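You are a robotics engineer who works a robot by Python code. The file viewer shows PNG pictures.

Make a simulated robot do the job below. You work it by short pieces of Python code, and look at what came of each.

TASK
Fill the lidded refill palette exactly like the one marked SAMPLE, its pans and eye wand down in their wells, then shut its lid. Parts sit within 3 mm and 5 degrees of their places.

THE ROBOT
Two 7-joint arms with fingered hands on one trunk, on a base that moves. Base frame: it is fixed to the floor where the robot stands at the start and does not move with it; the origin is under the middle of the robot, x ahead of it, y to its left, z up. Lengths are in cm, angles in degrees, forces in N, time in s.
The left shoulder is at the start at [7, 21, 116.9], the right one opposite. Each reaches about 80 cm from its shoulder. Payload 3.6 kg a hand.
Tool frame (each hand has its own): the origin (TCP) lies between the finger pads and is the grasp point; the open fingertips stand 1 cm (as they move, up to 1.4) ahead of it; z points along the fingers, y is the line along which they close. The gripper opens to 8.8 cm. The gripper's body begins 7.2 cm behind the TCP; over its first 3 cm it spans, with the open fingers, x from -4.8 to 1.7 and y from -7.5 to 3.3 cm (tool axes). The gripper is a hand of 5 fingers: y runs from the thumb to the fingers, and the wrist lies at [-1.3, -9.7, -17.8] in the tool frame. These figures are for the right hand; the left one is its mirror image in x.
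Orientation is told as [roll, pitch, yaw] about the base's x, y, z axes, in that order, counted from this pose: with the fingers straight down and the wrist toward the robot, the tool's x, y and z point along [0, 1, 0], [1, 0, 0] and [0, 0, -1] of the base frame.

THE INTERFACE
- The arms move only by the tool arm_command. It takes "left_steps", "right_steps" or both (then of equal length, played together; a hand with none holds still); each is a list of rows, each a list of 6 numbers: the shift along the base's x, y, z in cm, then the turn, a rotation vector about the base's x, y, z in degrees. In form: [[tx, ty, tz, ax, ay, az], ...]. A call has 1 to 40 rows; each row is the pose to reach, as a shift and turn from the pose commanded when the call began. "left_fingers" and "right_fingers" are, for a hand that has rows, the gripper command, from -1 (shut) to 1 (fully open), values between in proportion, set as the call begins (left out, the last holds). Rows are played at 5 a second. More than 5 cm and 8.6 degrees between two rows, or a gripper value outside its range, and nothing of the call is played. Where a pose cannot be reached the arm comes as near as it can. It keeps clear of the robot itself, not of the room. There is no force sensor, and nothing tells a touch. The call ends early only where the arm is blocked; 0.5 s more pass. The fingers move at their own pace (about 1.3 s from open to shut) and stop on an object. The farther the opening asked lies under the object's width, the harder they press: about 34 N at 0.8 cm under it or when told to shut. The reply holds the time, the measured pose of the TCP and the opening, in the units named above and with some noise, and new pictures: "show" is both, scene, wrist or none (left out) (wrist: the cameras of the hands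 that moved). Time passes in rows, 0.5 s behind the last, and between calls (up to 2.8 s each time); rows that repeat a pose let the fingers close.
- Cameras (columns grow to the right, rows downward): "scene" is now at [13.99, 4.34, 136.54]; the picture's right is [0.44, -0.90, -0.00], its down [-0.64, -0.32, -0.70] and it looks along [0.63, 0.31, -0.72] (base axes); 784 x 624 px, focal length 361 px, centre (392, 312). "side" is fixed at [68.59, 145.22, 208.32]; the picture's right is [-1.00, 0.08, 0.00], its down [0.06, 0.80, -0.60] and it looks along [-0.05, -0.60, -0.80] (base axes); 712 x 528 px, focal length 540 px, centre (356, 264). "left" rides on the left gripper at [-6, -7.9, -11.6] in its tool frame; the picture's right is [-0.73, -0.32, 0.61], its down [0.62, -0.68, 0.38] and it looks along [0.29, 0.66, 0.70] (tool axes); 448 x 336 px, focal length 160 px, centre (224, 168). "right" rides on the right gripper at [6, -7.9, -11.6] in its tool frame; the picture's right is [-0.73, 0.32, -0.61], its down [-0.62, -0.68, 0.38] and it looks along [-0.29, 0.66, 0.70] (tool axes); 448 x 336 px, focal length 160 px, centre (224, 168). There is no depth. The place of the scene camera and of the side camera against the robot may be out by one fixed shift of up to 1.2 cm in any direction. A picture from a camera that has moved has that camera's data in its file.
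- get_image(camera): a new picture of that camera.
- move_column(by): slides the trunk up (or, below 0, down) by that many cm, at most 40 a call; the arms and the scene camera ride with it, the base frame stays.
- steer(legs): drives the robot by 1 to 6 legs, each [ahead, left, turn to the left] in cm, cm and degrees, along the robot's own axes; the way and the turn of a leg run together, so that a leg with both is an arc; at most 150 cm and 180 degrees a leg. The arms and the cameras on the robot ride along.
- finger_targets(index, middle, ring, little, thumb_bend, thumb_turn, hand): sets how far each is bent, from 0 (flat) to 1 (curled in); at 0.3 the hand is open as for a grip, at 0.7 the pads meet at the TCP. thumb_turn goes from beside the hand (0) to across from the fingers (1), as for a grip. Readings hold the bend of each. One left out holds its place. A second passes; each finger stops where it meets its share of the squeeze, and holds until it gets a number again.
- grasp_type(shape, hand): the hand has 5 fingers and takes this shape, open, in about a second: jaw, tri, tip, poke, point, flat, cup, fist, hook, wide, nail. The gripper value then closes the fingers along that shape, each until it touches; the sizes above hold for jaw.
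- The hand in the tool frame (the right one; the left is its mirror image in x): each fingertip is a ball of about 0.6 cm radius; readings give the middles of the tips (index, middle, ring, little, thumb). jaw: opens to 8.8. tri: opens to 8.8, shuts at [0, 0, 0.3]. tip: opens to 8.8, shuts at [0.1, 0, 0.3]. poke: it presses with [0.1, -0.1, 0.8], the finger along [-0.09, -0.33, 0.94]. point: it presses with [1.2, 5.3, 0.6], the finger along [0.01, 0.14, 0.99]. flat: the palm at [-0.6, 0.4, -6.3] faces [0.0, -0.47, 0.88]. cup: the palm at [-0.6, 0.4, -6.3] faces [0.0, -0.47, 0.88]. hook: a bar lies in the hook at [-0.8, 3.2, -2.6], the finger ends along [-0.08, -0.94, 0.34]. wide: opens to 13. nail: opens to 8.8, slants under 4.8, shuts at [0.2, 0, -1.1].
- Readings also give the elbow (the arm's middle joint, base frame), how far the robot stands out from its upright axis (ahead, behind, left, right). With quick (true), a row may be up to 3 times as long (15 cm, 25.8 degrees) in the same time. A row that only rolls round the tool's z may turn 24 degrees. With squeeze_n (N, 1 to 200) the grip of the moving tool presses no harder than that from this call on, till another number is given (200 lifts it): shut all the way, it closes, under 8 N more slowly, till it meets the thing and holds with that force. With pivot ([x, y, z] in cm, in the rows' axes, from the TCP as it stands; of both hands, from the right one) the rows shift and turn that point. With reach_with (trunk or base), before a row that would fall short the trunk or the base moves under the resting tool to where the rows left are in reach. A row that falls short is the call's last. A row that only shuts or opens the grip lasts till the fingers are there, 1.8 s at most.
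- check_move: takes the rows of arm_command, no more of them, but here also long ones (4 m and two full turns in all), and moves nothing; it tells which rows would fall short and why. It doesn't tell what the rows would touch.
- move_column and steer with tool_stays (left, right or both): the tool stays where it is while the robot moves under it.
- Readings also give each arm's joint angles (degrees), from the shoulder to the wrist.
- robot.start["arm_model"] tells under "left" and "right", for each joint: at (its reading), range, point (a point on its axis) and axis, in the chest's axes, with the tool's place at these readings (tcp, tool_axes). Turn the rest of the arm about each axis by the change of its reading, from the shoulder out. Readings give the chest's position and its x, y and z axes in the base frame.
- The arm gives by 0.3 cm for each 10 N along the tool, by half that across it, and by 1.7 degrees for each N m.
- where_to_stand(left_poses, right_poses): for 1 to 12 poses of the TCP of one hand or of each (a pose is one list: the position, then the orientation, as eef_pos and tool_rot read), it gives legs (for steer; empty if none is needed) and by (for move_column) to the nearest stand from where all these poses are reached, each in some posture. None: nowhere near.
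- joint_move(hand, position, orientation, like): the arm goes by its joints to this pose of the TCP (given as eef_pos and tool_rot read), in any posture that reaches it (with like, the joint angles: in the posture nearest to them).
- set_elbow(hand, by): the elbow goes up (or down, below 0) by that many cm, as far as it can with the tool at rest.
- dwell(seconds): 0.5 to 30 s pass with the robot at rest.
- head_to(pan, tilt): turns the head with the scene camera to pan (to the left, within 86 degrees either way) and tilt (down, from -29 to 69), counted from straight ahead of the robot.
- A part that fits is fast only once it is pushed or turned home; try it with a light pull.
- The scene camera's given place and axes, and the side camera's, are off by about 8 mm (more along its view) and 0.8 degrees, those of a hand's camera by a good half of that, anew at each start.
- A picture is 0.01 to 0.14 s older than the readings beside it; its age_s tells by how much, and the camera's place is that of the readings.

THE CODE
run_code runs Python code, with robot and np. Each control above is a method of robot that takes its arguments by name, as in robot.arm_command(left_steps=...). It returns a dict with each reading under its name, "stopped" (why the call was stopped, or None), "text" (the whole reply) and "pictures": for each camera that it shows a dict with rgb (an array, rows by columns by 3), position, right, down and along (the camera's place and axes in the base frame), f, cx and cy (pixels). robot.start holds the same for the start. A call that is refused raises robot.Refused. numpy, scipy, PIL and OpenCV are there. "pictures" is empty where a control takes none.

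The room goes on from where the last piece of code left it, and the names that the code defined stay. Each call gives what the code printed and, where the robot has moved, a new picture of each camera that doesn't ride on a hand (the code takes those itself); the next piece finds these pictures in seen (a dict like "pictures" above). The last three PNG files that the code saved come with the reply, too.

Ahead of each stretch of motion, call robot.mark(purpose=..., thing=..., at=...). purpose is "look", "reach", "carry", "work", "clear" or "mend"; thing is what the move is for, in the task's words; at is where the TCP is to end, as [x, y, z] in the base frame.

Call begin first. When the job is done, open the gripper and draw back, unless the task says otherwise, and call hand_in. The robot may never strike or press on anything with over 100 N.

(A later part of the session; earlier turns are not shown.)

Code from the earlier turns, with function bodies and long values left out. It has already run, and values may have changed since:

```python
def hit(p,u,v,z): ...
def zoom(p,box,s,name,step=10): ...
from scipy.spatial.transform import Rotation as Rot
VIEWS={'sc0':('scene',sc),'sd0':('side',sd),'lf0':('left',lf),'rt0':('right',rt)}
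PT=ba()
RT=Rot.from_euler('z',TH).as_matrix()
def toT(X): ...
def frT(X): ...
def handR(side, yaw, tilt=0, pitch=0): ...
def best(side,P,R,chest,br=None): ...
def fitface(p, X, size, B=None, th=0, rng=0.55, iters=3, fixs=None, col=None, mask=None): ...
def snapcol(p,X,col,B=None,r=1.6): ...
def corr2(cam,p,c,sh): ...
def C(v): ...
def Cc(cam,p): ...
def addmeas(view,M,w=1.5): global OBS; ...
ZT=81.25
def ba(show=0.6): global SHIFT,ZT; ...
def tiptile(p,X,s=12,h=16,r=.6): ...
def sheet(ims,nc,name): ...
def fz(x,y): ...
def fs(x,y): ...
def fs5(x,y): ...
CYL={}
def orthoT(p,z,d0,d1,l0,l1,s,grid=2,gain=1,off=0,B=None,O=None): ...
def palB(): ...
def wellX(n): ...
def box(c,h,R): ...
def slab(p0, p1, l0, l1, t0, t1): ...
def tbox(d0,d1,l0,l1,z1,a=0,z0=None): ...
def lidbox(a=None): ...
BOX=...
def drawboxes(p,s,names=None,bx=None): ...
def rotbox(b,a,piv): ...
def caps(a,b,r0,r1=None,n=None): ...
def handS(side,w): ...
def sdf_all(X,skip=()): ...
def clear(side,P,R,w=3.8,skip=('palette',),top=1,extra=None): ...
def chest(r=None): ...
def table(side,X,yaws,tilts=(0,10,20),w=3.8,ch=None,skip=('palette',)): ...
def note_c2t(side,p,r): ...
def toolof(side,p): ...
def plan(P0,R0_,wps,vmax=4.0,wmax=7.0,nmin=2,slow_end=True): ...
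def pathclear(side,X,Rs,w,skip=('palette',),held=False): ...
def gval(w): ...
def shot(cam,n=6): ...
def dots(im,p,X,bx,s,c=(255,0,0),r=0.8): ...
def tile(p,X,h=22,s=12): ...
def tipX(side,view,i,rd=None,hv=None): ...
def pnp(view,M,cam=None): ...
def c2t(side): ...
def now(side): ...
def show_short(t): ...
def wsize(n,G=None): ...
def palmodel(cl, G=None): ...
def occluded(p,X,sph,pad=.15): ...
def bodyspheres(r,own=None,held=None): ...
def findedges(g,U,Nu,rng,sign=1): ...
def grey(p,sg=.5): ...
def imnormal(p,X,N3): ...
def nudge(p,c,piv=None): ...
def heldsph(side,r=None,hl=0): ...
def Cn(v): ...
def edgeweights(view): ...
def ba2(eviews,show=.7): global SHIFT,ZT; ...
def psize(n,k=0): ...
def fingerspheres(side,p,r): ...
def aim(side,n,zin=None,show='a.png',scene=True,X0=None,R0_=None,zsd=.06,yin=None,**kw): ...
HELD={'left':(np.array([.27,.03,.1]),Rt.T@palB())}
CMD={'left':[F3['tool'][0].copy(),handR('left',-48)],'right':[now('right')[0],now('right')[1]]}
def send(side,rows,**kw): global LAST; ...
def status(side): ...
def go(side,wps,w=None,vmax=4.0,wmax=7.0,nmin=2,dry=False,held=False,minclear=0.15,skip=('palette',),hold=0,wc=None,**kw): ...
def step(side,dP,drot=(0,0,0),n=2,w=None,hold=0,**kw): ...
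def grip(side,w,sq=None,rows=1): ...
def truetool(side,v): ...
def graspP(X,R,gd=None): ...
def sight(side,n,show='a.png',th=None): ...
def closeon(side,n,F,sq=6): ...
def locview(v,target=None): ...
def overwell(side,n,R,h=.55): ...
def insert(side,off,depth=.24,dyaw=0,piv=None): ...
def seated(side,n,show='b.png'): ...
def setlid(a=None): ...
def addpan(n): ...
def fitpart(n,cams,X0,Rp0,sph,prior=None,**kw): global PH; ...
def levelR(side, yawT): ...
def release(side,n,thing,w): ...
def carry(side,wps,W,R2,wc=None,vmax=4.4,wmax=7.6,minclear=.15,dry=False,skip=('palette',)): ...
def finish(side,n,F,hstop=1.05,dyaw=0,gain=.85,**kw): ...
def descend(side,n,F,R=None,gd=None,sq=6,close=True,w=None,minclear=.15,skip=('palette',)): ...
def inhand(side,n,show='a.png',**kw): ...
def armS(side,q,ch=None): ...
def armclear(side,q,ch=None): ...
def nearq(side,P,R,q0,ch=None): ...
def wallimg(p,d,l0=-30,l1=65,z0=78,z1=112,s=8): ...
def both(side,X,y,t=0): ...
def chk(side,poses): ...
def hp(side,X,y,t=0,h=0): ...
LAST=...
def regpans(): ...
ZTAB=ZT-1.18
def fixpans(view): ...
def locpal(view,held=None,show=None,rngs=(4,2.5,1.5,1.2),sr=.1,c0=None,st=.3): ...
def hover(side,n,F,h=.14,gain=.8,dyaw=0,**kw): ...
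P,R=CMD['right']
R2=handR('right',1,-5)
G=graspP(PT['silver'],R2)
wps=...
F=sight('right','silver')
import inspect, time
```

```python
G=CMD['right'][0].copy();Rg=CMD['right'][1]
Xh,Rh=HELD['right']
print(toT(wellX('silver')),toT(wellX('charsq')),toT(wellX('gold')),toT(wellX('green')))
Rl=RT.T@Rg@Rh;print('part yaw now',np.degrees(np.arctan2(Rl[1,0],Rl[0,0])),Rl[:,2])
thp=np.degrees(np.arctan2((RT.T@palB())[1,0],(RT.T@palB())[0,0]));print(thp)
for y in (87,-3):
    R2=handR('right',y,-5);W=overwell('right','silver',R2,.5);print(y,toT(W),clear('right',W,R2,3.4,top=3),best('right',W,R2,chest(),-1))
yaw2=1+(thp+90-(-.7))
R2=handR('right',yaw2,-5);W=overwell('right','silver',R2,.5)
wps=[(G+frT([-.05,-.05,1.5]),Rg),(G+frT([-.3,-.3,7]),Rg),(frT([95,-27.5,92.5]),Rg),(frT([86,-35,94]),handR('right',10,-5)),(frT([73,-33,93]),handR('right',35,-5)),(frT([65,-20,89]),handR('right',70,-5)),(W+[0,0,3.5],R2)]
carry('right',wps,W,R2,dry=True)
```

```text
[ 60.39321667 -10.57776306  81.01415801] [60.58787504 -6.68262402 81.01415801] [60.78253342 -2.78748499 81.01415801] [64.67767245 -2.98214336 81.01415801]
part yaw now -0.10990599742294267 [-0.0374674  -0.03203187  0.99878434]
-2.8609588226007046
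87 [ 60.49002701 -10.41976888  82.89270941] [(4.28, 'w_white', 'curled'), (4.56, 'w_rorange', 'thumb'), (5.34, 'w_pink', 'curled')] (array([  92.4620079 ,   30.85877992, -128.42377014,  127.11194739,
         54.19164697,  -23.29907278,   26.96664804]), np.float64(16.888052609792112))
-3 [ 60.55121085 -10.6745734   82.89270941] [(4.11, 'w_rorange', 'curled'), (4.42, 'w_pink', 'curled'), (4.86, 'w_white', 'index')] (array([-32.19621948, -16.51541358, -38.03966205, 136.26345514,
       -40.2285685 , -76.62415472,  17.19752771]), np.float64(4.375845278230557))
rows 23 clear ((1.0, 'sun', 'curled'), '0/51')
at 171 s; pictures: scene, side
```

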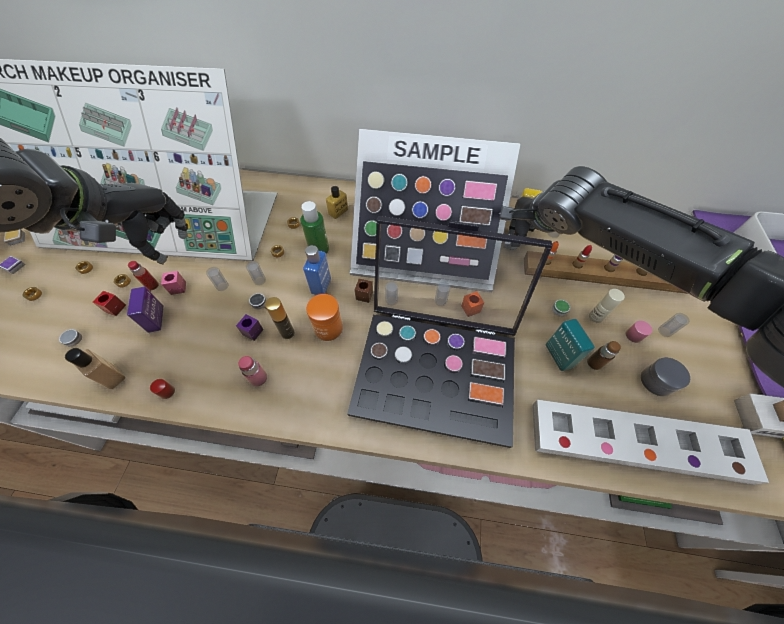

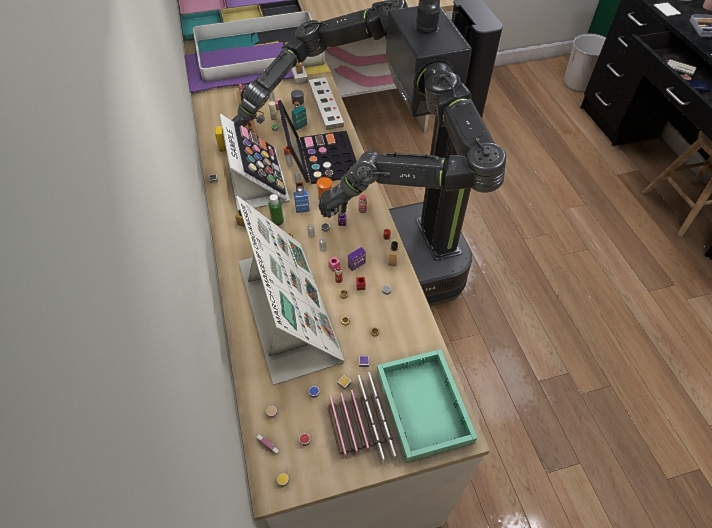

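```python
robot.mark(purpose='carry',thing='silver square pan',at=W.round(1).tolist())
carry('right',wps,W,R2)
F=aim('right','silver',tiltsd=3);HELD['right']=F['hand']
from PIL import Image
Image.fromarray(C(list(VIEWS)[-2])['rgb']).resize((896,672),Image.LANCZOS).save('b.png')
```

```text
rows 23 clear ((1.0, 'sun', 'curled'), '0/51') 
right T [ 60.59 -10.49  83.  ] err [ 0.1  -0.07  0.11 -0.18 -0.02 -0.06] w 1.8 q [62, 41, -95, 127, 65, -48, -1] elb [ 60. -49. 105.] tips [0.01, 1.47, 0.39] [0.01, -1.9, 0.29] t 176.5
ri110 c[ 0.1   0.06 -0.   -0.01  0.04  0.07] n2271 e0.16 | sc111 c[-0.03 -0.03 -0.01] n10366 e0.14
 bottom-well [0.09 0.04 0.6 ] normal [ 0.124 -0.036  0.992] yaw 92.3 in hand [-0.08 -0.14  0.18] was [ 0.07 -0.16  0.19] g [-0.03 -0.02] [18, 15, 26, 11] rms 0.19 tool rel well [0.17 0.13 1.98]
at 176 s; pictures: scene, side, a.png, b.png
```

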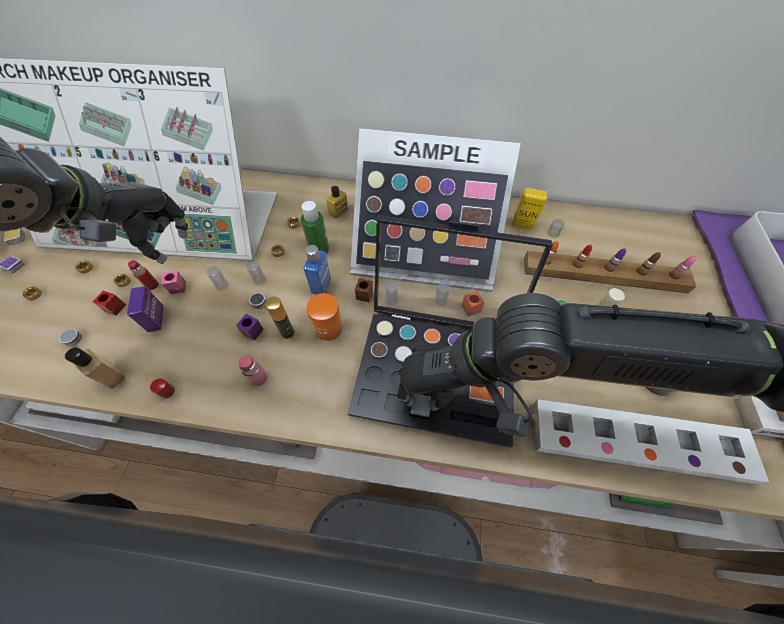

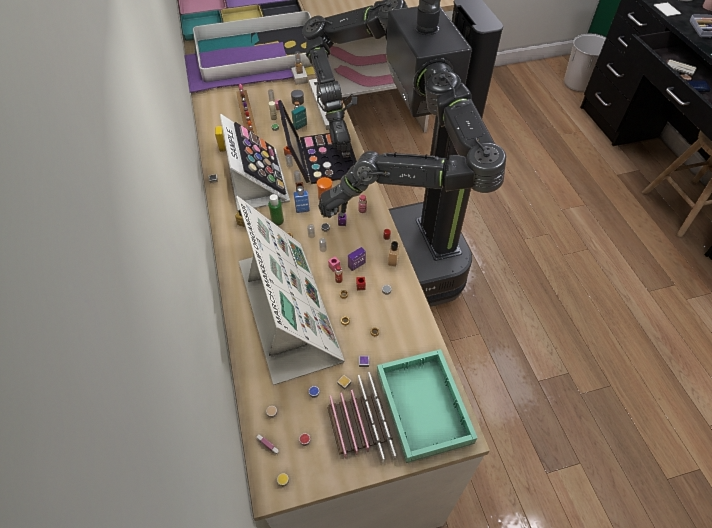

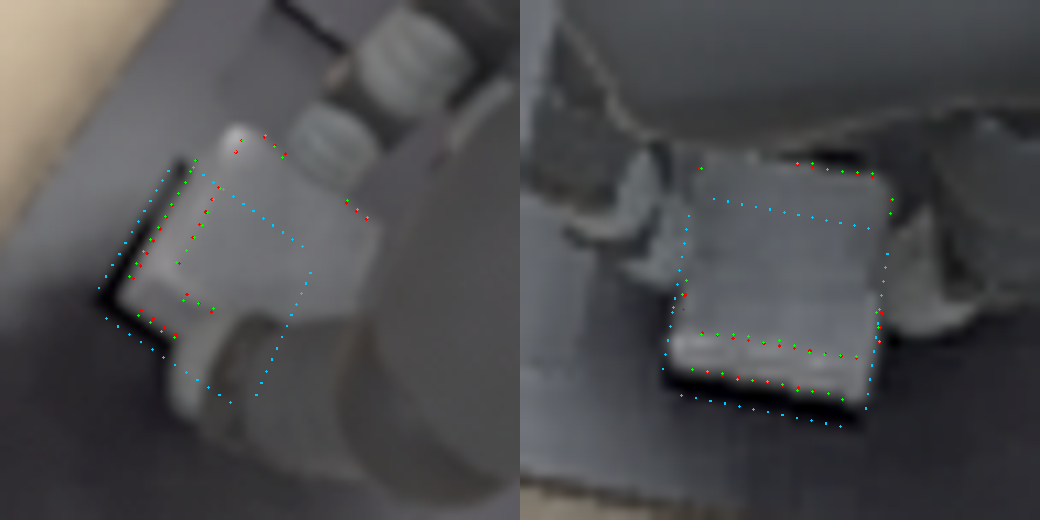

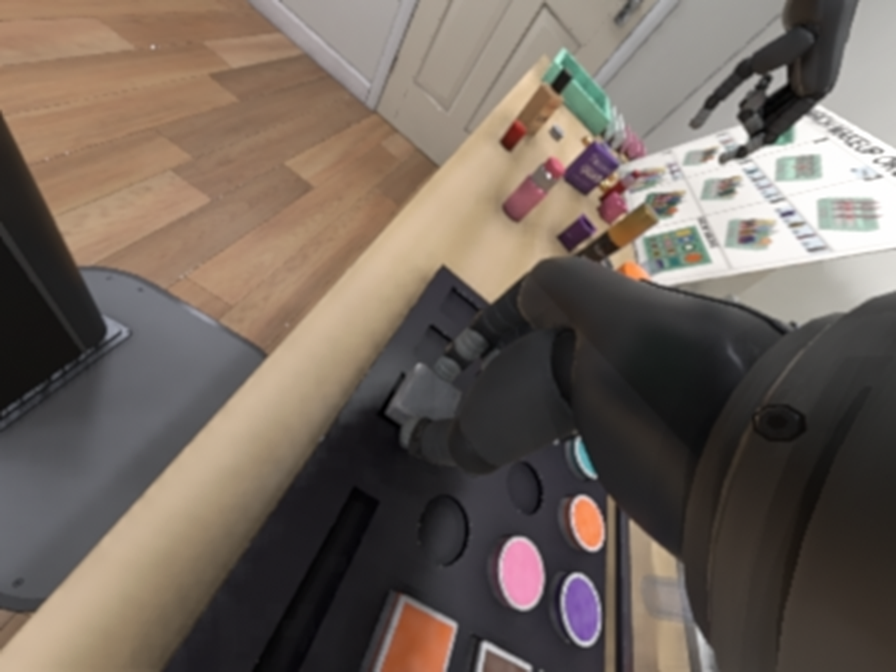

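```python
def level(side,n,F,h=.15,gain=.85,kt=.85,ky=.9,sym=90,**kw):
    B=palB();Rl=B.T@F['R'];nn=Rl[:,2];dy=-((F['yaw']+sym/2)%sym-sym/2)*ky if sym else 0
    rv=B@np.r_[np.degrees(np.cross(nn,[0,0,1]))[:2]*kt,dy];Rd=Rot.from_rotvec(np.radians(rv)).as_matrix()
    Pt=F['tool'][0];b=Pt+Rd@(F['bot']-Pt);off=F['off']
    tgt=wellX(n)+B@[off[0]*(1-gain),off[1]*(1-gain),h]
    print('rot',(B.T@rv).round(1),'shift',(B.T@(tgt-b)).round(2))
    step(side,tgt-b,rv,n=2,hold=1)
    G=aim(side,n,**{'tiltsd':3,**kw});HELD[side]=G['hand'];return G
F=level('right','silver',F)
```

```text
rot [-1.7 -6.  -2. ] shift [-0.21  0.01 -0.46]
right T [ 60.26 -10.26  82.42] err [-0.01  0.14 -0.02  0.07 -0.03 -0.03] w 1.73 q [60, 40, -95, 131, 51, -52, 8] elb [ 60. -49. 104.] tips [0.02, 1.38, 0.4] [0.01, -1.9, 0.29] t 177.4
ri112 c[ 0.06  0.1   0.13 -0.01  0.02  0.05] n1245 e0.14 | sc113 c[-0.03 -0.02 -0.01] n10298 e0.15
 bottom-well [-0.14  0.04  0.14] normal [ 0.084 -0.034  0.996] yaw 90.0 in hand [-0.1  -0.28  0.17] was [-0.08 -0.14  0.18] g [-0.04 -0.02] [20, 15, 18, 11] rms 0.17 tool rel well [-0.14  0.28  1.49]
at 177 s; pictures: scene, side, a.png
```

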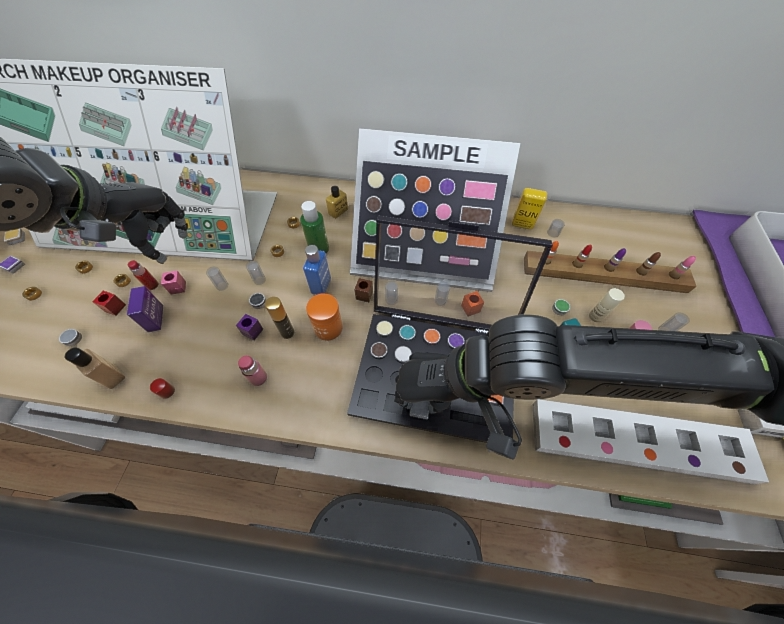

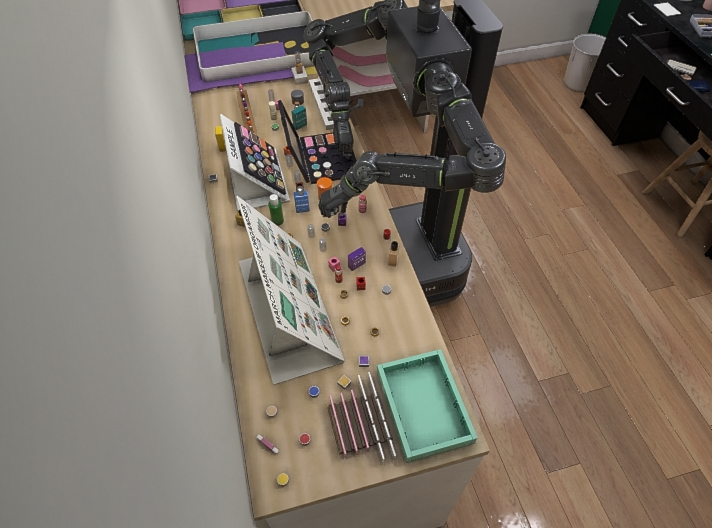

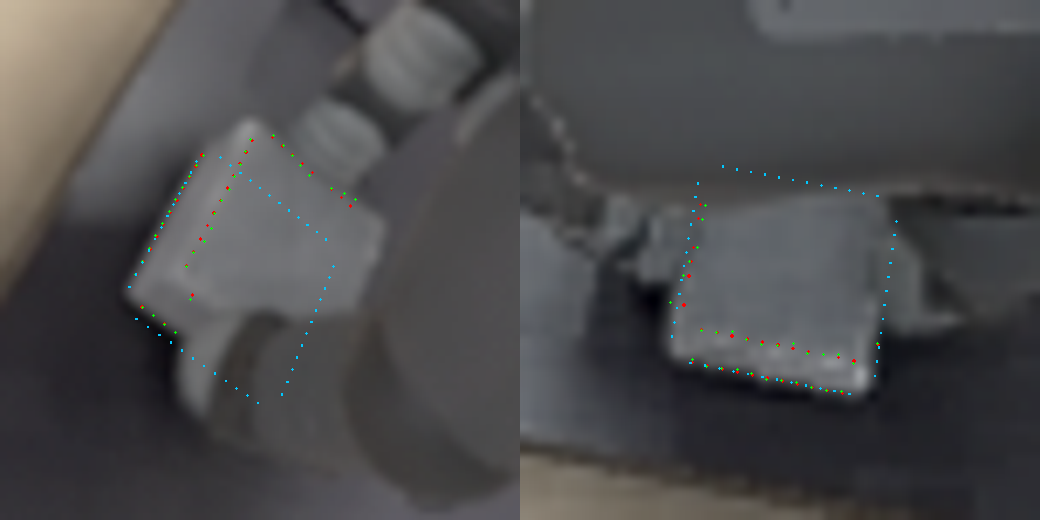

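```python
F=finish('right','silver',F,1.11)
```

```text
right T [ 60.2  -10.33  82.16] err [-0.19  0.11  0.1   0.07  0.06  0.02] w 1.73 q [59, 40, -95, 130, 51, -52, 7] elb [ 59. -49. 104.] tips [0.02, 1.38, 0.4] [0.01, -1.9, 0.29] t 178.3
ri114 c[0.22 0.13 0.21 0.01 0.02 0.04] n2241 e0.15 | sc115 c[-0.03 -0.02 -0.03] n11304 e0.14
 bottom-well [ 0.1   0.09 -0.15] normal [-0.008 -0.076  0.997] yaw 90.6 in hand [-0.19 -0.24  0.2 ] was [-0.1  -0.28  0.17] g [-0.02  0.  ] [18, 14] rms 0.19 tool rel well [-0.09  0.24  1.24]
at 178 s; pictures: scene, side, a.png
```

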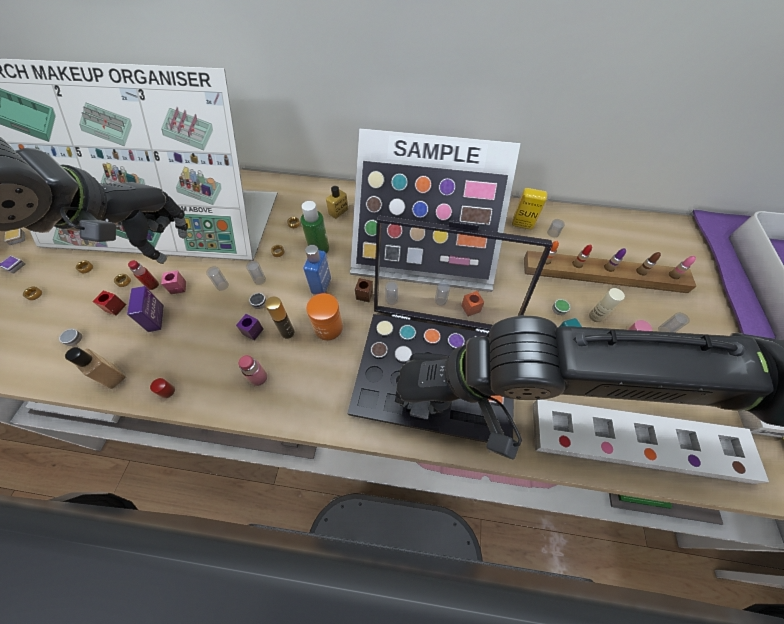

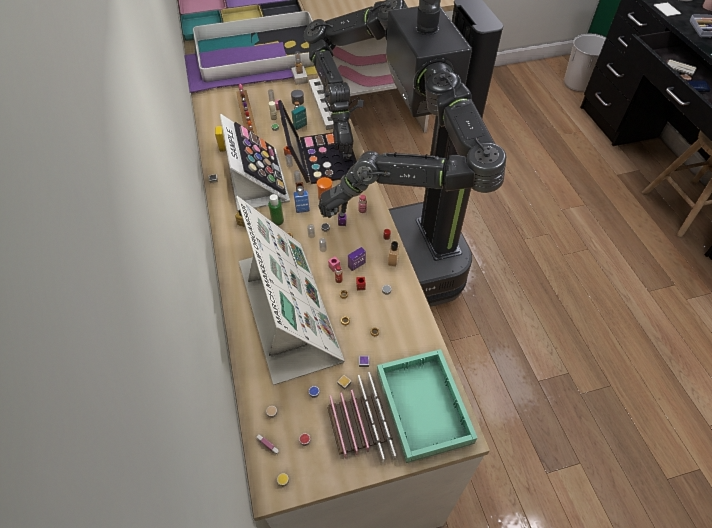

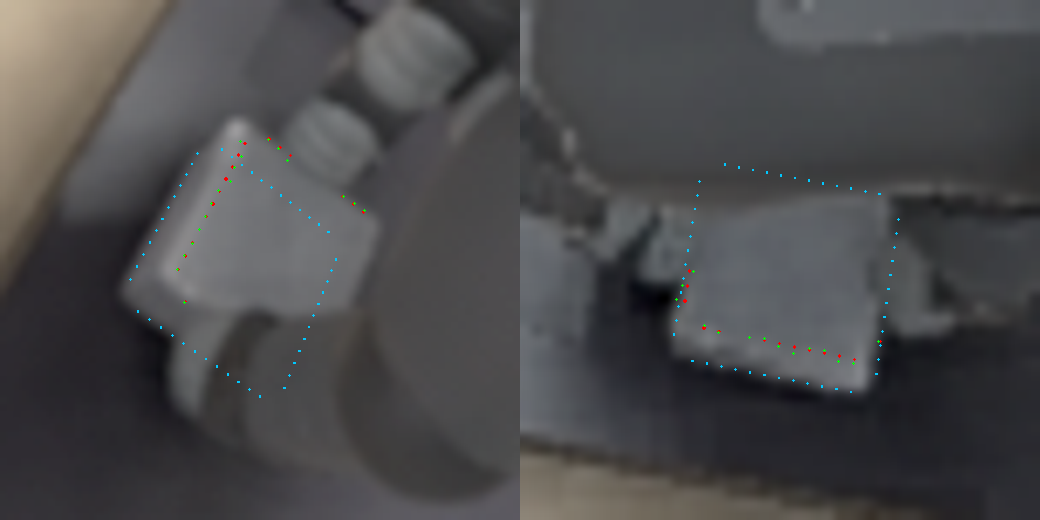

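```python
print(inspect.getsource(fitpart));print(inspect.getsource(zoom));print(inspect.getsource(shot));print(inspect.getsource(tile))
G2=aim('right','silver',tiltsd=4,bottom=True,zsd=.06)
print([ (k,toT(VIEWS[k][1]['right_eef_pos']).round(2)) for k in list(VIEWS)[-4:]])
```

```text
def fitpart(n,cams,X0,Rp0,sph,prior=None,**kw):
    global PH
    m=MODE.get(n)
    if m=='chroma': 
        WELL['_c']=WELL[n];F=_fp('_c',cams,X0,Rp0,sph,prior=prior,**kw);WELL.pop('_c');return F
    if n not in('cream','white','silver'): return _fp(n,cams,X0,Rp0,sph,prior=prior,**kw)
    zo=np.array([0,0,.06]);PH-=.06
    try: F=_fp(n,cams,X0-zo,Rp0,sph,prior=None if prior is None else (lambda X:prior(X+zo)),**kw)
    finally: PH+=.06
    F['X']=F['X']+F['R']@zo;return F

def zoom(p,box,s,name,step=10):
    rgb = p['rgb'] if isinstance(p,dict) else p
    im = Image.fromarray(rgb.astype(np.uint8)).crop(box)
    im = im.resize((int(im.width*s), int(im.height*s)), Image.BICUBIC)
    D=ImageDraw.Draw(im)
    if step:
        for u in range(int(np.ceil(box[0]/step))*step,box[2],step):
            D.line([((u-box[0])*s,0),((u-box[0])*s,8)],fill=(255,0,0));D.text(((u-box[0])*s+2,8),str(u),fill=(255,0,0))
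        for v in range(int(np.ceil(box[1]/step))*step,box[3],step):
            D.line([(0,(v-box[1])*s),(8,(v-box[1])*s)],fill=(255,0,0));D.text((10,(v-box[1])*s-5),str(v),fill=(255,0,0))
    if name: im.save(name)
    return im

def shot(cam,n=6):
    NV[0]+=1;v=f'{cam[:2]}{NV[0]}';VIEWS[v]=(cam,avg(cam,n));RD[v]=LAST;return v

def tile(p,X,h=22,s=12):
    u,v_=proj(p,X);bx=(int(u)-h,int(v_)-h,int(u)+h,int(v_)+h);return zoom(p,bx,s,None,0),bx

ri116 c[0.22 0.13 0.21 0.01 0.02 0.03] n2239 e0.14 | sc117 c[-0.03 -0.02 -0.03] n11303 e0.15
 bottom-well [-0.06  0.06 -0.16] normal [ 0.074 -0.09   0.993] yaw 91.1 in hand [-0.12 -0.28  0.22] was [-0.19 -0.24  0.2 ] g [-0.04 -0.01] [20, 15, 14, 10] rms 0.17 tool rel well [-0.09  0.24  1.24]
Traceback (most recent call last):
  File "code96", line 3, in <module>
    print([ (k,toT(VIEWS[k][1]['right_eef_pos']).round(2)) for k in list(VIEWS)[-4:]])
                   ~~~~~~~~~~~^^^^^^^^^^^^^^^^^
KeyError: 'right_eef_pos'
at 178 s; pictures: a.png
```

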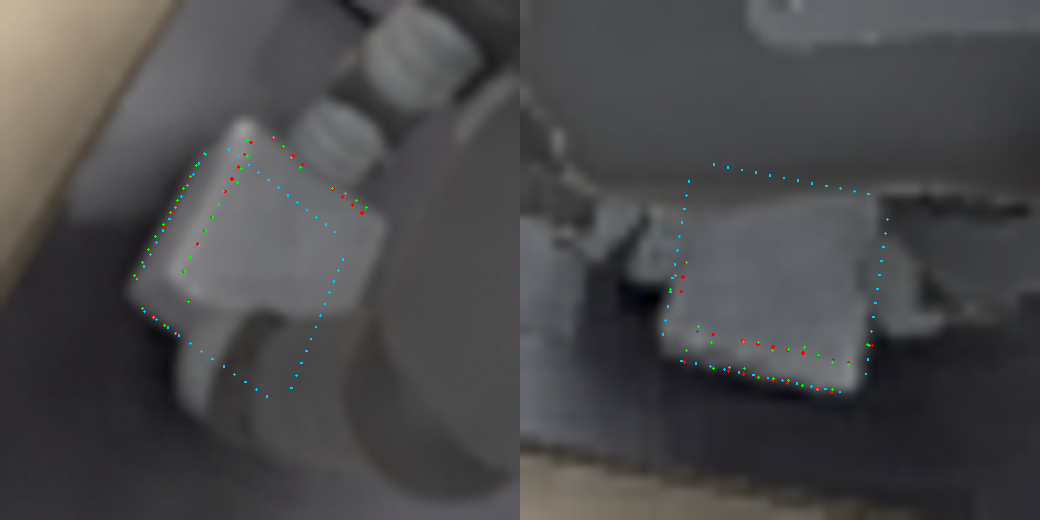

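```python
step('right',palB()@[.12,-.12,-.06],(0,0,-.8),n=2,hold=1)
F=aim('right','silver',tiltsd=4,bottom=False,zsd=.05);HELD['right']=F['hand']
```

```text
right T [ 60.34 -10.43  82.24] err [-0.17  0.14  0.24  0.37 -0.03  0.46] w 1.77 q [59, 41, -95, 130, 51, -51, 7] elb [ 59. -49. 104.] tips [0.01, 1.47, 0.41] [0.01, -1.9, 0.29] t 179.1
ri118 c[ 0.16 -0.07  0.01 -0.    0.03  0.01] n2235 e0.16 | sc119 c[-0.03 -0.03 -0.01] n10310 e0.15
 bottom-well [ 0.2   0.01 -0.19] normal [-0.007 -0.038  0.999] yaw 90.6 in hand [-0.2  -0.15  0.22] was [-0.19 -0.24  0.2 ] g [-0.01 -0.01] [19, 15] rms 0.12 tool rel well [-0.01  0.13  1.22]
at 179 s; pictures: scene, side, a.png
```

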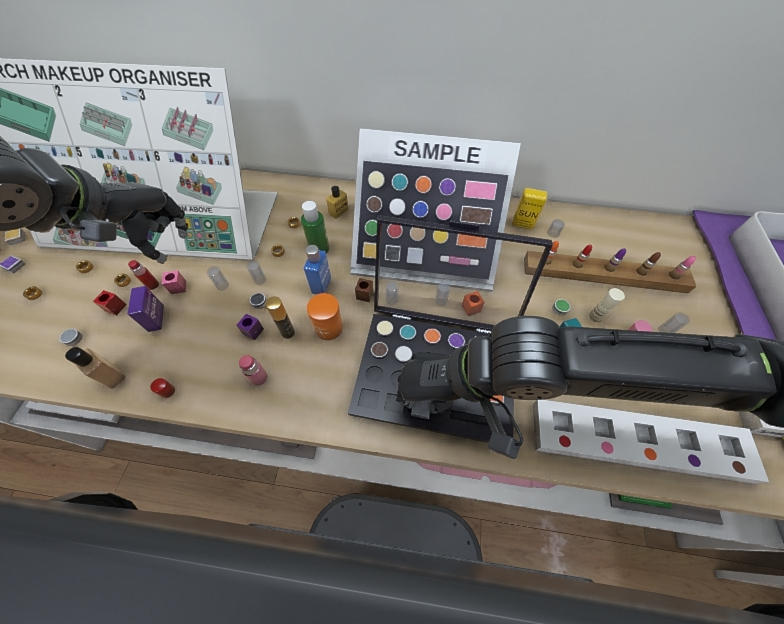

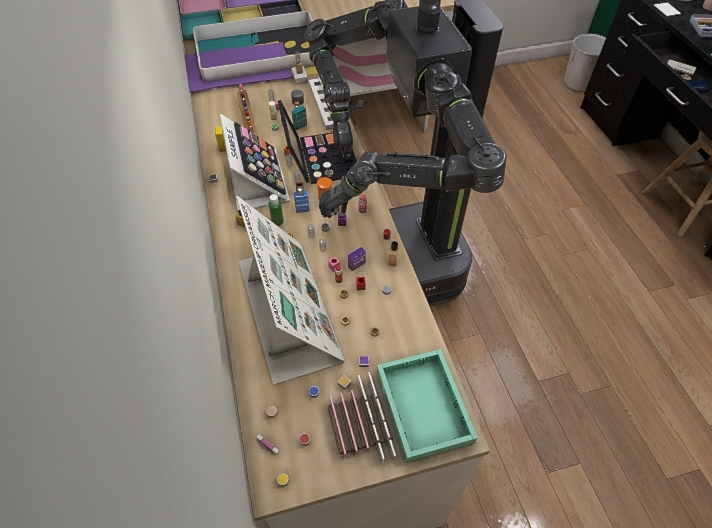

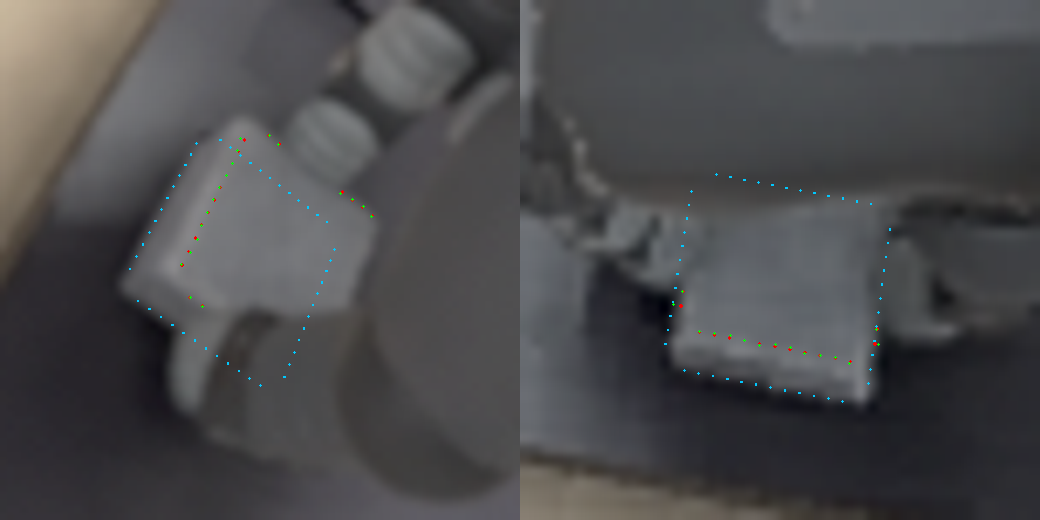

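```python
print(release('right','silver','silver square pan',3.5))
vs=shot('scene',8);ps,cs,ne,e=locpal(vs,heldsph('right'),rngs=(2.5,1.5,1.2))
tile(ps,wellX('silver'),22,12)[0].save('a.png')
```

```text
right T [ 60.41 -10.52  82.13] err [-0.09  0.05  0.07 -0.21 -0.01 -0.07] w 3.53 q [59, 41, -95, 130, 50, -52, 8] elb [ 59. -49. 104.] tips [-0.05, 2.36, 0.31] [-0.05, -2.52, 0.24] t 180.9
ri120 seated? top-well [-0.01  0.    0.79] normal [ 0.052 -0.007  0.999] yaw 2.6 [0.03] [28] 0.15
True
at 181 s; pictures: scene, side, b.png, a.png
```

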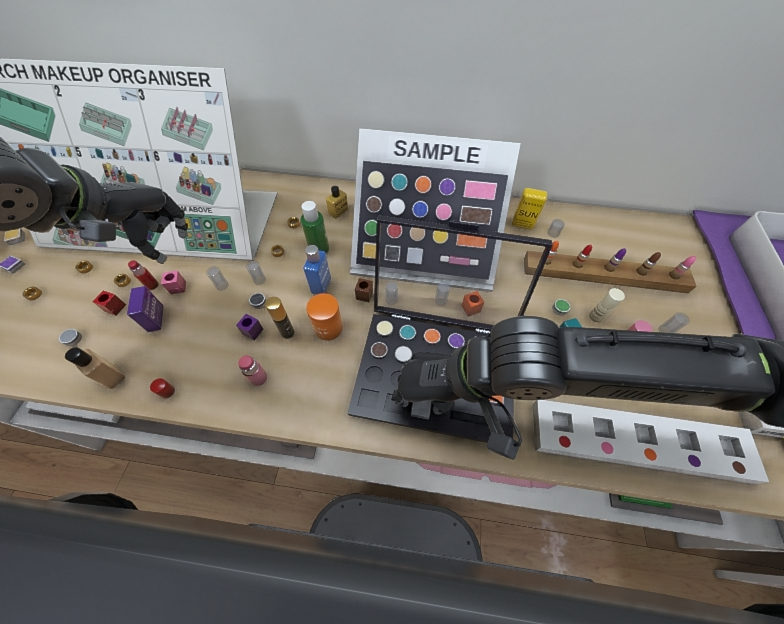

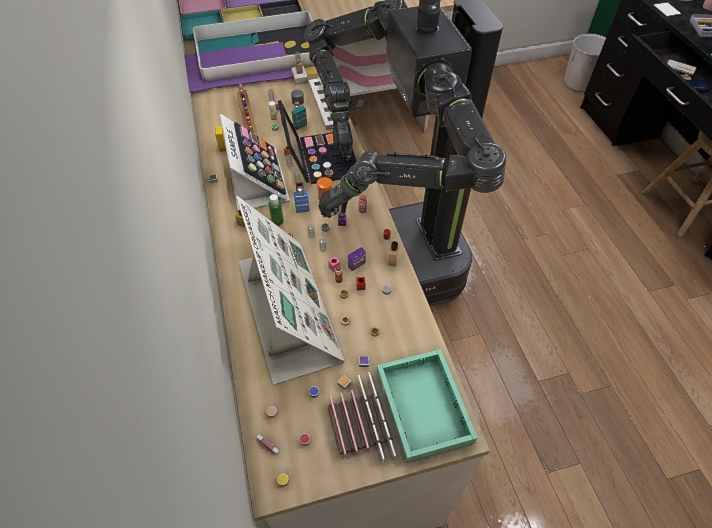

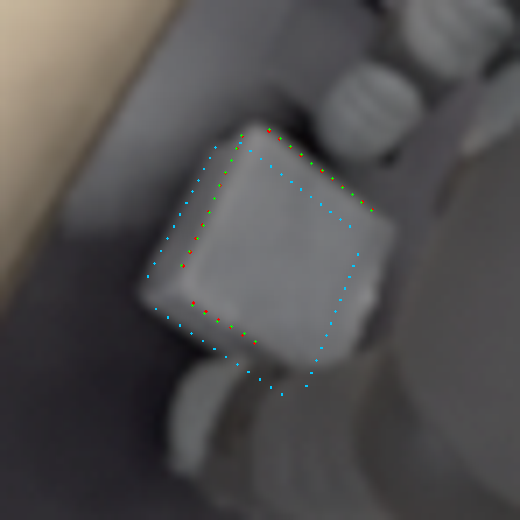

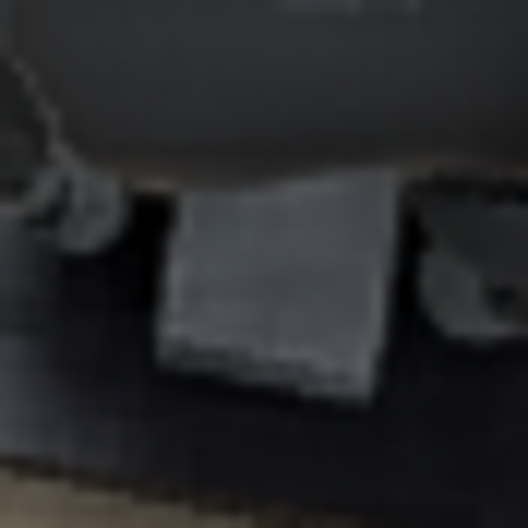

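```python
print({k:toT(v[0]).round(1).tolist()+np.round(v[1],1).tolist() for k,v in BOX.items()})
print({k:np.round(v,1).tolist() for k,v in CYL.items()})
X=PT['green'].copy();X[2]=ZT;print(toT(X))
table('right',X,[0,15,30,42,55,70],tilts=(-5,0,8))
Rg=handR('right',44,0);G=graspP(X,Rg,.22);Pc,Rc=CMD['right']
wps=[(Pc+[0,0,3],Rc),(frT([64,-18,89]),handR('right',72,0)),(frT([74,-30,92]),handR('right',50,0)),(G+frT([-.5,0,8]),Rg),(G+[0,0,2.4],Rg)]
go('right',wps,dry=True,wc=3.6);
```

```text
{'palette': [66.1, -12.4, 80.6, 8.6, 11.8, 0.4], 'sample': [92.1, -8.0, 89.5, 11.9, 13.0, 0.2], 'samplepal': [90.1, -8.0, 88.6, 8.7, 11.8, 0.8], 'samplebase': [92.2, -8.2, 80.4, 8.6, 13.0, 0.2], 'march': [90.5, 45.1, 93.5, 15.0, 21.0, 0.2], 'marchbase': [92.0, 45.2, 80.3, 9.5, 21.0, 0.2], 'rack': [89.5, -41.1, 81.0, 1.8, 14.6, 1.0], 'tray': [60.9, -42.0, 81.2, 3.6, 15.5, 1.1], 'greentray': [65.0, 82.0, 82.0, 9.0, 13.0, 2.0], 'dividers': [85.3, 83.3, 81.7, 4.2, 7.8, 1.6], 'wall': [114.9, 10.0, 140.1, 5.1, 110.0, 59.9], 'sun': [101.7, -27.5, 84.2, 1.1, 2.1, 4.2], 'dividers2': [77.5, 82.3, 81.7, 2.0, 10.8, 1.6], 'lidglass': [78.1, -13.1, 89.3, 8.6, 11.8, 0.1], 'lidL': [78.3, -1.5, 89.4, 8.6, 0.2, 0.5], 'lidR': [77.1, -24.5, 89.4, 8.6, 0.2, 0.5], 'lidT': [79.9, -13.2, 97.6, 0.2, 11.8, 0.5], 'lidB': [75.5, -12.9, 81.3, 0.2, 11.8, 0.5], 'lidtab': [80.3, -13.2, 98.1, 0.5, 2.2, 0.3], 'w_rbrown': [67.7, -20.2, 81.1, 1.3, 2.5, 0.8], 'w_rpink': [71.6, -20.4, 81.1, 1.3, 2.5, 0.8], 'w_rorange': [63.8, -20.0, 81.1, 1.3, 2.5, 0.8], 'rib0': [86.8, -8.2, 81.8, 0.8, 8.0, 1.7], 'rib1': [88.3, -8.2, 82.7, 0.8, 8.0, 2.6], 'rib2': [89.8, -8.2, 83.6, 0.8, 8.0, 3.5], 'rib3': [91.3, -8.2, 84.5, 0.8, 8.0, 4.4], 'rib4': [92.8, -8.2, 85.4, 0.8, 8.0, 5.2], 'rib5': [94.3, -8.2, 86.2, 0.8, 8.0, 6.1], 'rib6': [95.8,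 -8.2, 87.1, 0.8, 8.0, 7.0], 'rib7': [97.3, -8.2, 88.0, 0.8, 8.0, 7.9], 'rib8': [98.8, -8.2, 88.9, 0.8, 8.0, 8.8], 'yelbody': [99.4, 10.5, 82.1, 1.9, 1.2, 2.0], 'tealbox': [72.6, -31.9, 84.0, 2.5, 1.1, 4.0], 'w_silver': [60.4, -10.6, 81.0, 1.3, 1.3, 0.8]}
{'pinkbottle': [61.9, 14.7, 85.9, 1.3], 'redcap': [57.8, 27.4, 82.9, 1.1], 'foundation': [58.8, 37.1, 88.3, 2.2], 'mascara': [70.3, 12.6, 88.7, 1.1], 'jar': [72.3, 6.1, 86.5, 2.4], 'purpleblock': [69.2, 18.1, 83.5, 1.8], 'bluebottle': [80.3, 9.4, 89.7, 2.2], 'greenbottle': [88.9, 12.1, 90.6, 1.9], 'yelbottle': [99.4, 10.5, 86.2, 0.9], 'cap1': [77.6, 26.8, 84.4, 1.0], 'cap2': [79.8, 20.7, 84.3, 1.0], 'pinkblock': [76.5, 34.6, 82.9, 1.8], 'redblock': [69.9, 42.6, 84.0, 1.8], 'purplebox': [69.8, 35.3, 86.2, 2.6], 'brownblock': [80.0, 1.3, 82.7, 1.8], 'cap3': [79.4, -3.5, 83.7, 1.0], 'cap4': [82.0, -12.2, 82.2, 1.0], 'orangeblock': [79.3, -17.3, 83.3, 1.8], 'cap5': [100.8, -33.7, 82.0, 1.0], 'lip1': [89.3, -29.9, 87.6, 0.9], 'lip2': [89.6, -35.6, 87.3, 0.9], 'lip3': [89.1, -40.9, 87.8, 0.9], 'tube': [80.9, -38.9, 86.7, 1.3], 'brownbottle': [72.0, -37.3, 86.0, 1.2], 'pinkcap': [78.2, -44.5, 82.6, 1.4], 'redlip': [76.0, 39.4, 86.0, 1.0], 'lip4': [89.2, -46.4, 87.8, 0.9], 'lip5': [89.2, -52.0, 87.8, 0.9], 'cap6': [80.0, -49.0, 84.3, 1.0], 'greyjar': [70.0, -46.0, 84.0, 2.6], 'w_brown': [68.5, -3.2, 81.9, 1.3], 'w_orange': [72.0, -11.2, 81.9, 1.3], 'w_cream': [72.4, -3.4, 81.9, 1.3], 'w_pink': [67.9, -14.9, 81.9, 1.3], 'w_teal': [72.2, -7.3, 81.9, 1.3], 'w_purple': [71.9, -15.1, 81.8, 1.3], 'w_white': [68.4, -7.1, 81.8, 1.3]}
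[ 81.59619321 -32.85690917  81.26712277]
  t -5 0:0.4tube/cu[33] 15:0.8tube/cu[36] 30:1.5tube/cu[41] 42:1.6tube/th[46] 55:1.4tube/th[45] 70:1.3tube/th[38]
  t 0 0:0.7tube/cu[30] 15:1.0tube/cu[35] 30:1.7tube/cu[39] 42:2.1tube/th[43] 55:1.7tube/th[47] 70:1.4tube/th[41]
  t 8 0:1.3tube/cu[22] 15:1.5tube/cu[32] 30:2.0tube/cu[35] 42:2.5tube/cu[38] 55:2.1tube/th[42] 70:1.7tube/th[47]
rows 13 clear ((0.43, 'w_silver', 'thumb'), '0/50')
at 181 s; pictures: scene, side
```

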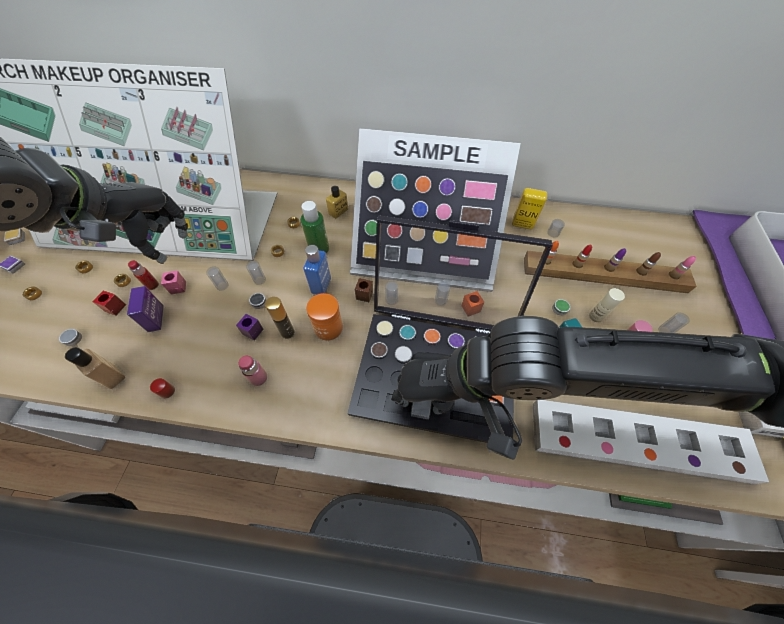

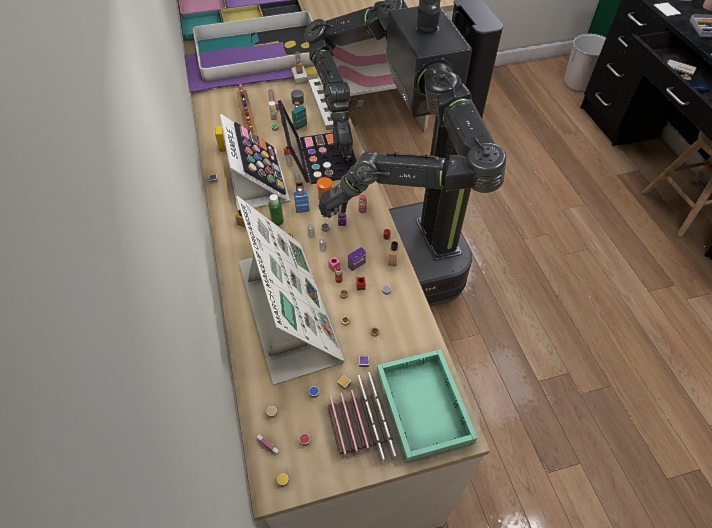

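```python
def prof(side,wps,w=3.6,held=False,skip=('palette',),every=4):
    rows,X,Rs=plan(*CMD[side],wps);ex=np.array([[0,0,.5,1.3]]) if held else None
    cs=[clear(side,x,r,w,skip,extra=ex) for x,r in zip(X,Rs)]
    print(' '.join('%.1f:%s/%s'%(c[0],c[1][:7],c[2][:3]) for c in [min(cs[i:i+every]) for i in range(0,len(cs),every)]))
    return min(cs[every*2:])[0]
wps=[(Pc+[0,0,3],Rc),(frT([64,-18,89.5]),handR('right',72,0)),(frT([74,-30,92.5]),handR('right',50,0)),(G+frT([-.5,-.3,9]),Rg),(G+[0,0,2.4],Rg)]
m=prof('right',wps)
if m>1.2:
    robot.mark(purpose='reach',thing='green pan',at=G.round(1).tolist())
    go('right',wps,wc=3.6)
    F=sight('right','green')
    vs=shot('scene',8);fixpans(vs)
    zoom(C(vs),(335,300,535,455),5,'b.png',0)
```

```text
0.4:w_silve/thu 2.2:w_silve/ind 4.1:w_silve/ind 5.6:w_roran/thu 6.7:lidR/cur 4.1:lidR/cur 2.9:lidR/cur 2.5:lidR/cur 2.7:lidR/cur 2.7:tealbox/thu 3.3:tube/thu 2.4:tube/thu 2.4:tube/thu
rows 13 clear ((0.43, 'w_silver', 'thumb'), '0/50') 
right T [ 81.62 -32.75  83.9 ] err [ 0.02  0.11  0.12  0.02  0.19 -0.08] w 3.52 q [65, 63, -86, 104, 76, -38, -3] elb [ 53. -57. 110.] tips [-0.05, 2.36, 0.31] [-0.05, -2.52, 0.24] t 184.1
ri122 c [-0.    0.07 -0.01 -0.01 -0.02  0.02] lm 4 | part T [ 81.58 -32.85  81.27] moved [-0.01  0.    0.  ] yaw -0.0 [-0.23] [50] 0.1 | tool-cmd [-0.05  0.14  0.12]
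{'brown': [-0.08, -0.01], 'orange': [0.05, -0.04], 'cream': [0.01, -0.06], 'rbrown': [0.0, 0.01], 'rorange': [0.03, 0.09], 'teal': [-0.05, 0.05], 'purple': [-0.05, -0.01], 'white': [-0.04, 0.04], 'silver': [0.03, -0.06]}
at 184 s; pictures: scene, side, a.png, b.png
```

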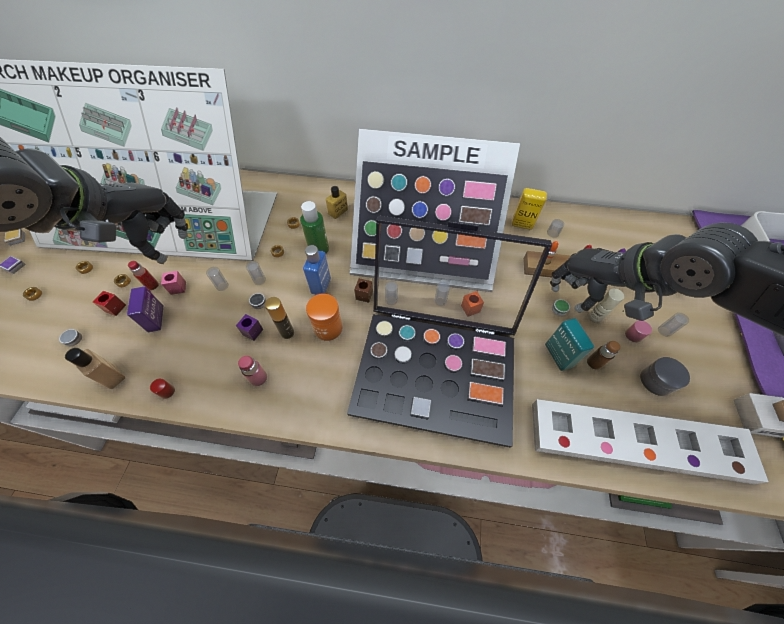

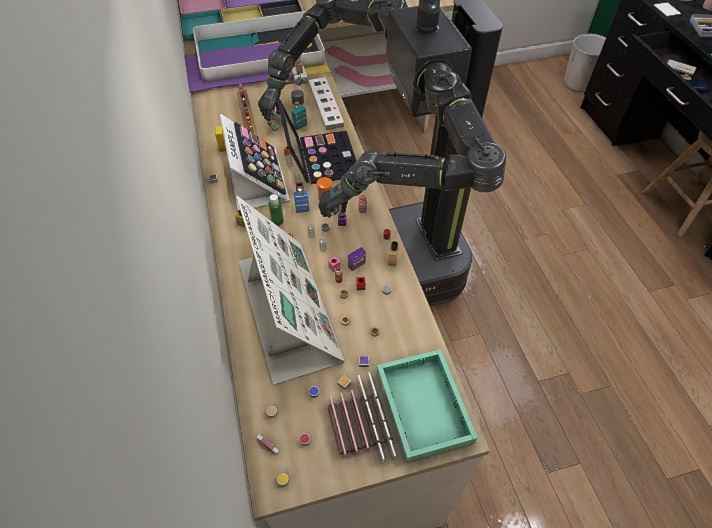

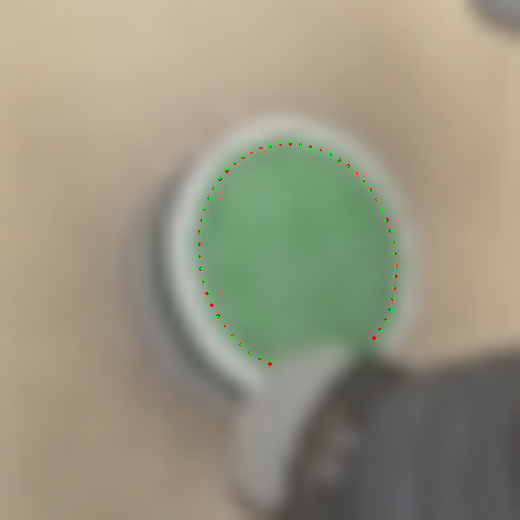

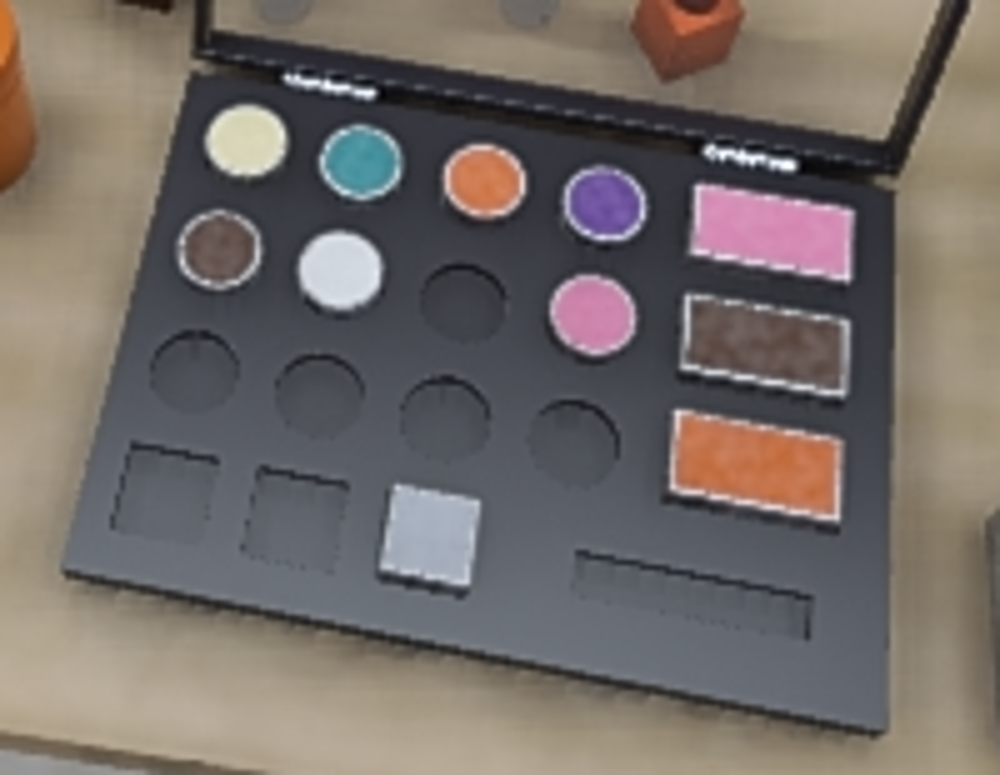

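```python
descend('right','green',F,gd=.22)
Rg=CMD['right'][1];G=CMD['right'][0].copy();HELD['right']=(HELD['right'][0],Rg.T@RT)
R2=handR('right',42,0);W=overwell('right','green',R2,.5)
print(clear('right',W-[0,0,.8],R2,3.5,top=3),best('right',W,R2,chest(),-1))
wps=[(G+frT([-.1,0,2]),Rg),(G+frT([-.5,-.3,9]),Rg),(frT([74,-30,92.8]),Rg),(frT([65.5,-18,89.5]),R2),(W+[0,0,3.5],R2)]
prof('right',wps,2.6,True)
carry('right',wps,W,R2,dry=True)
```

```text
rows 4 clear ((1.86, 'tube', 'thumb'), '49/50') 
right T [ 81.49 -32.93  81.28] err [-0.13  0.02 -0.02  0.05  0.19 -0.  ] w 3.52 q [62, 62, -87, 101, 75, -35, -4] elb [ 53. -56. 109.] tips [-0.05, 2.36, 0.31] [-0.05, -2.52, 0.24] t 185.2
right T [ 81.49 -32.93  81.28] err [-0.13  0.03 -0.01  0.04  0.18 -0.02] w 2.33 q [62, 62, -87, 101, 75, -35, -4] elb [ 53. -56. 109.] tips [0.07, 1.72, 0.21] [0.05, -1.78, 0.22] t 186.4
ri124 c [ 0.08  0.02  0.05  0.01 -0.    0.  ] lm 1 in hand [-0.06  0.05  0.05] tilt 1.3 [-0.19] [36] 0.09 tool-cmd [-0.13  0.04  0.02]
[(0.97, 'w_brown', 'index'), (2.69, 'w_white', 'curled'), (3.43, 'w_cream', 'curled')] (array([  91.71572088,    8.16026223, -126.05033889,  123.62227681,
         26.67712563,  -59.74879038,  101.18104239]), np.float64(20.37772319351859))
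1.9:tube/thu 2.5:tube/thu 3.0:tube/thu 2.4:tealbox/hel 2.5:tealbox/hel 2.5:lidR/cur 3.0:lidR/cur 4.5:lidR/cur 5.6:w_roran/hel 5.1:w_pink/hel 4.7:w_white/hel 3.9:w_white/hel 3.5:w_brown/hel
rows 18 clear ((1.12, 'w_brown', 'index'), '50/51')
at 186 s; pictures: scene, side, b.png
```

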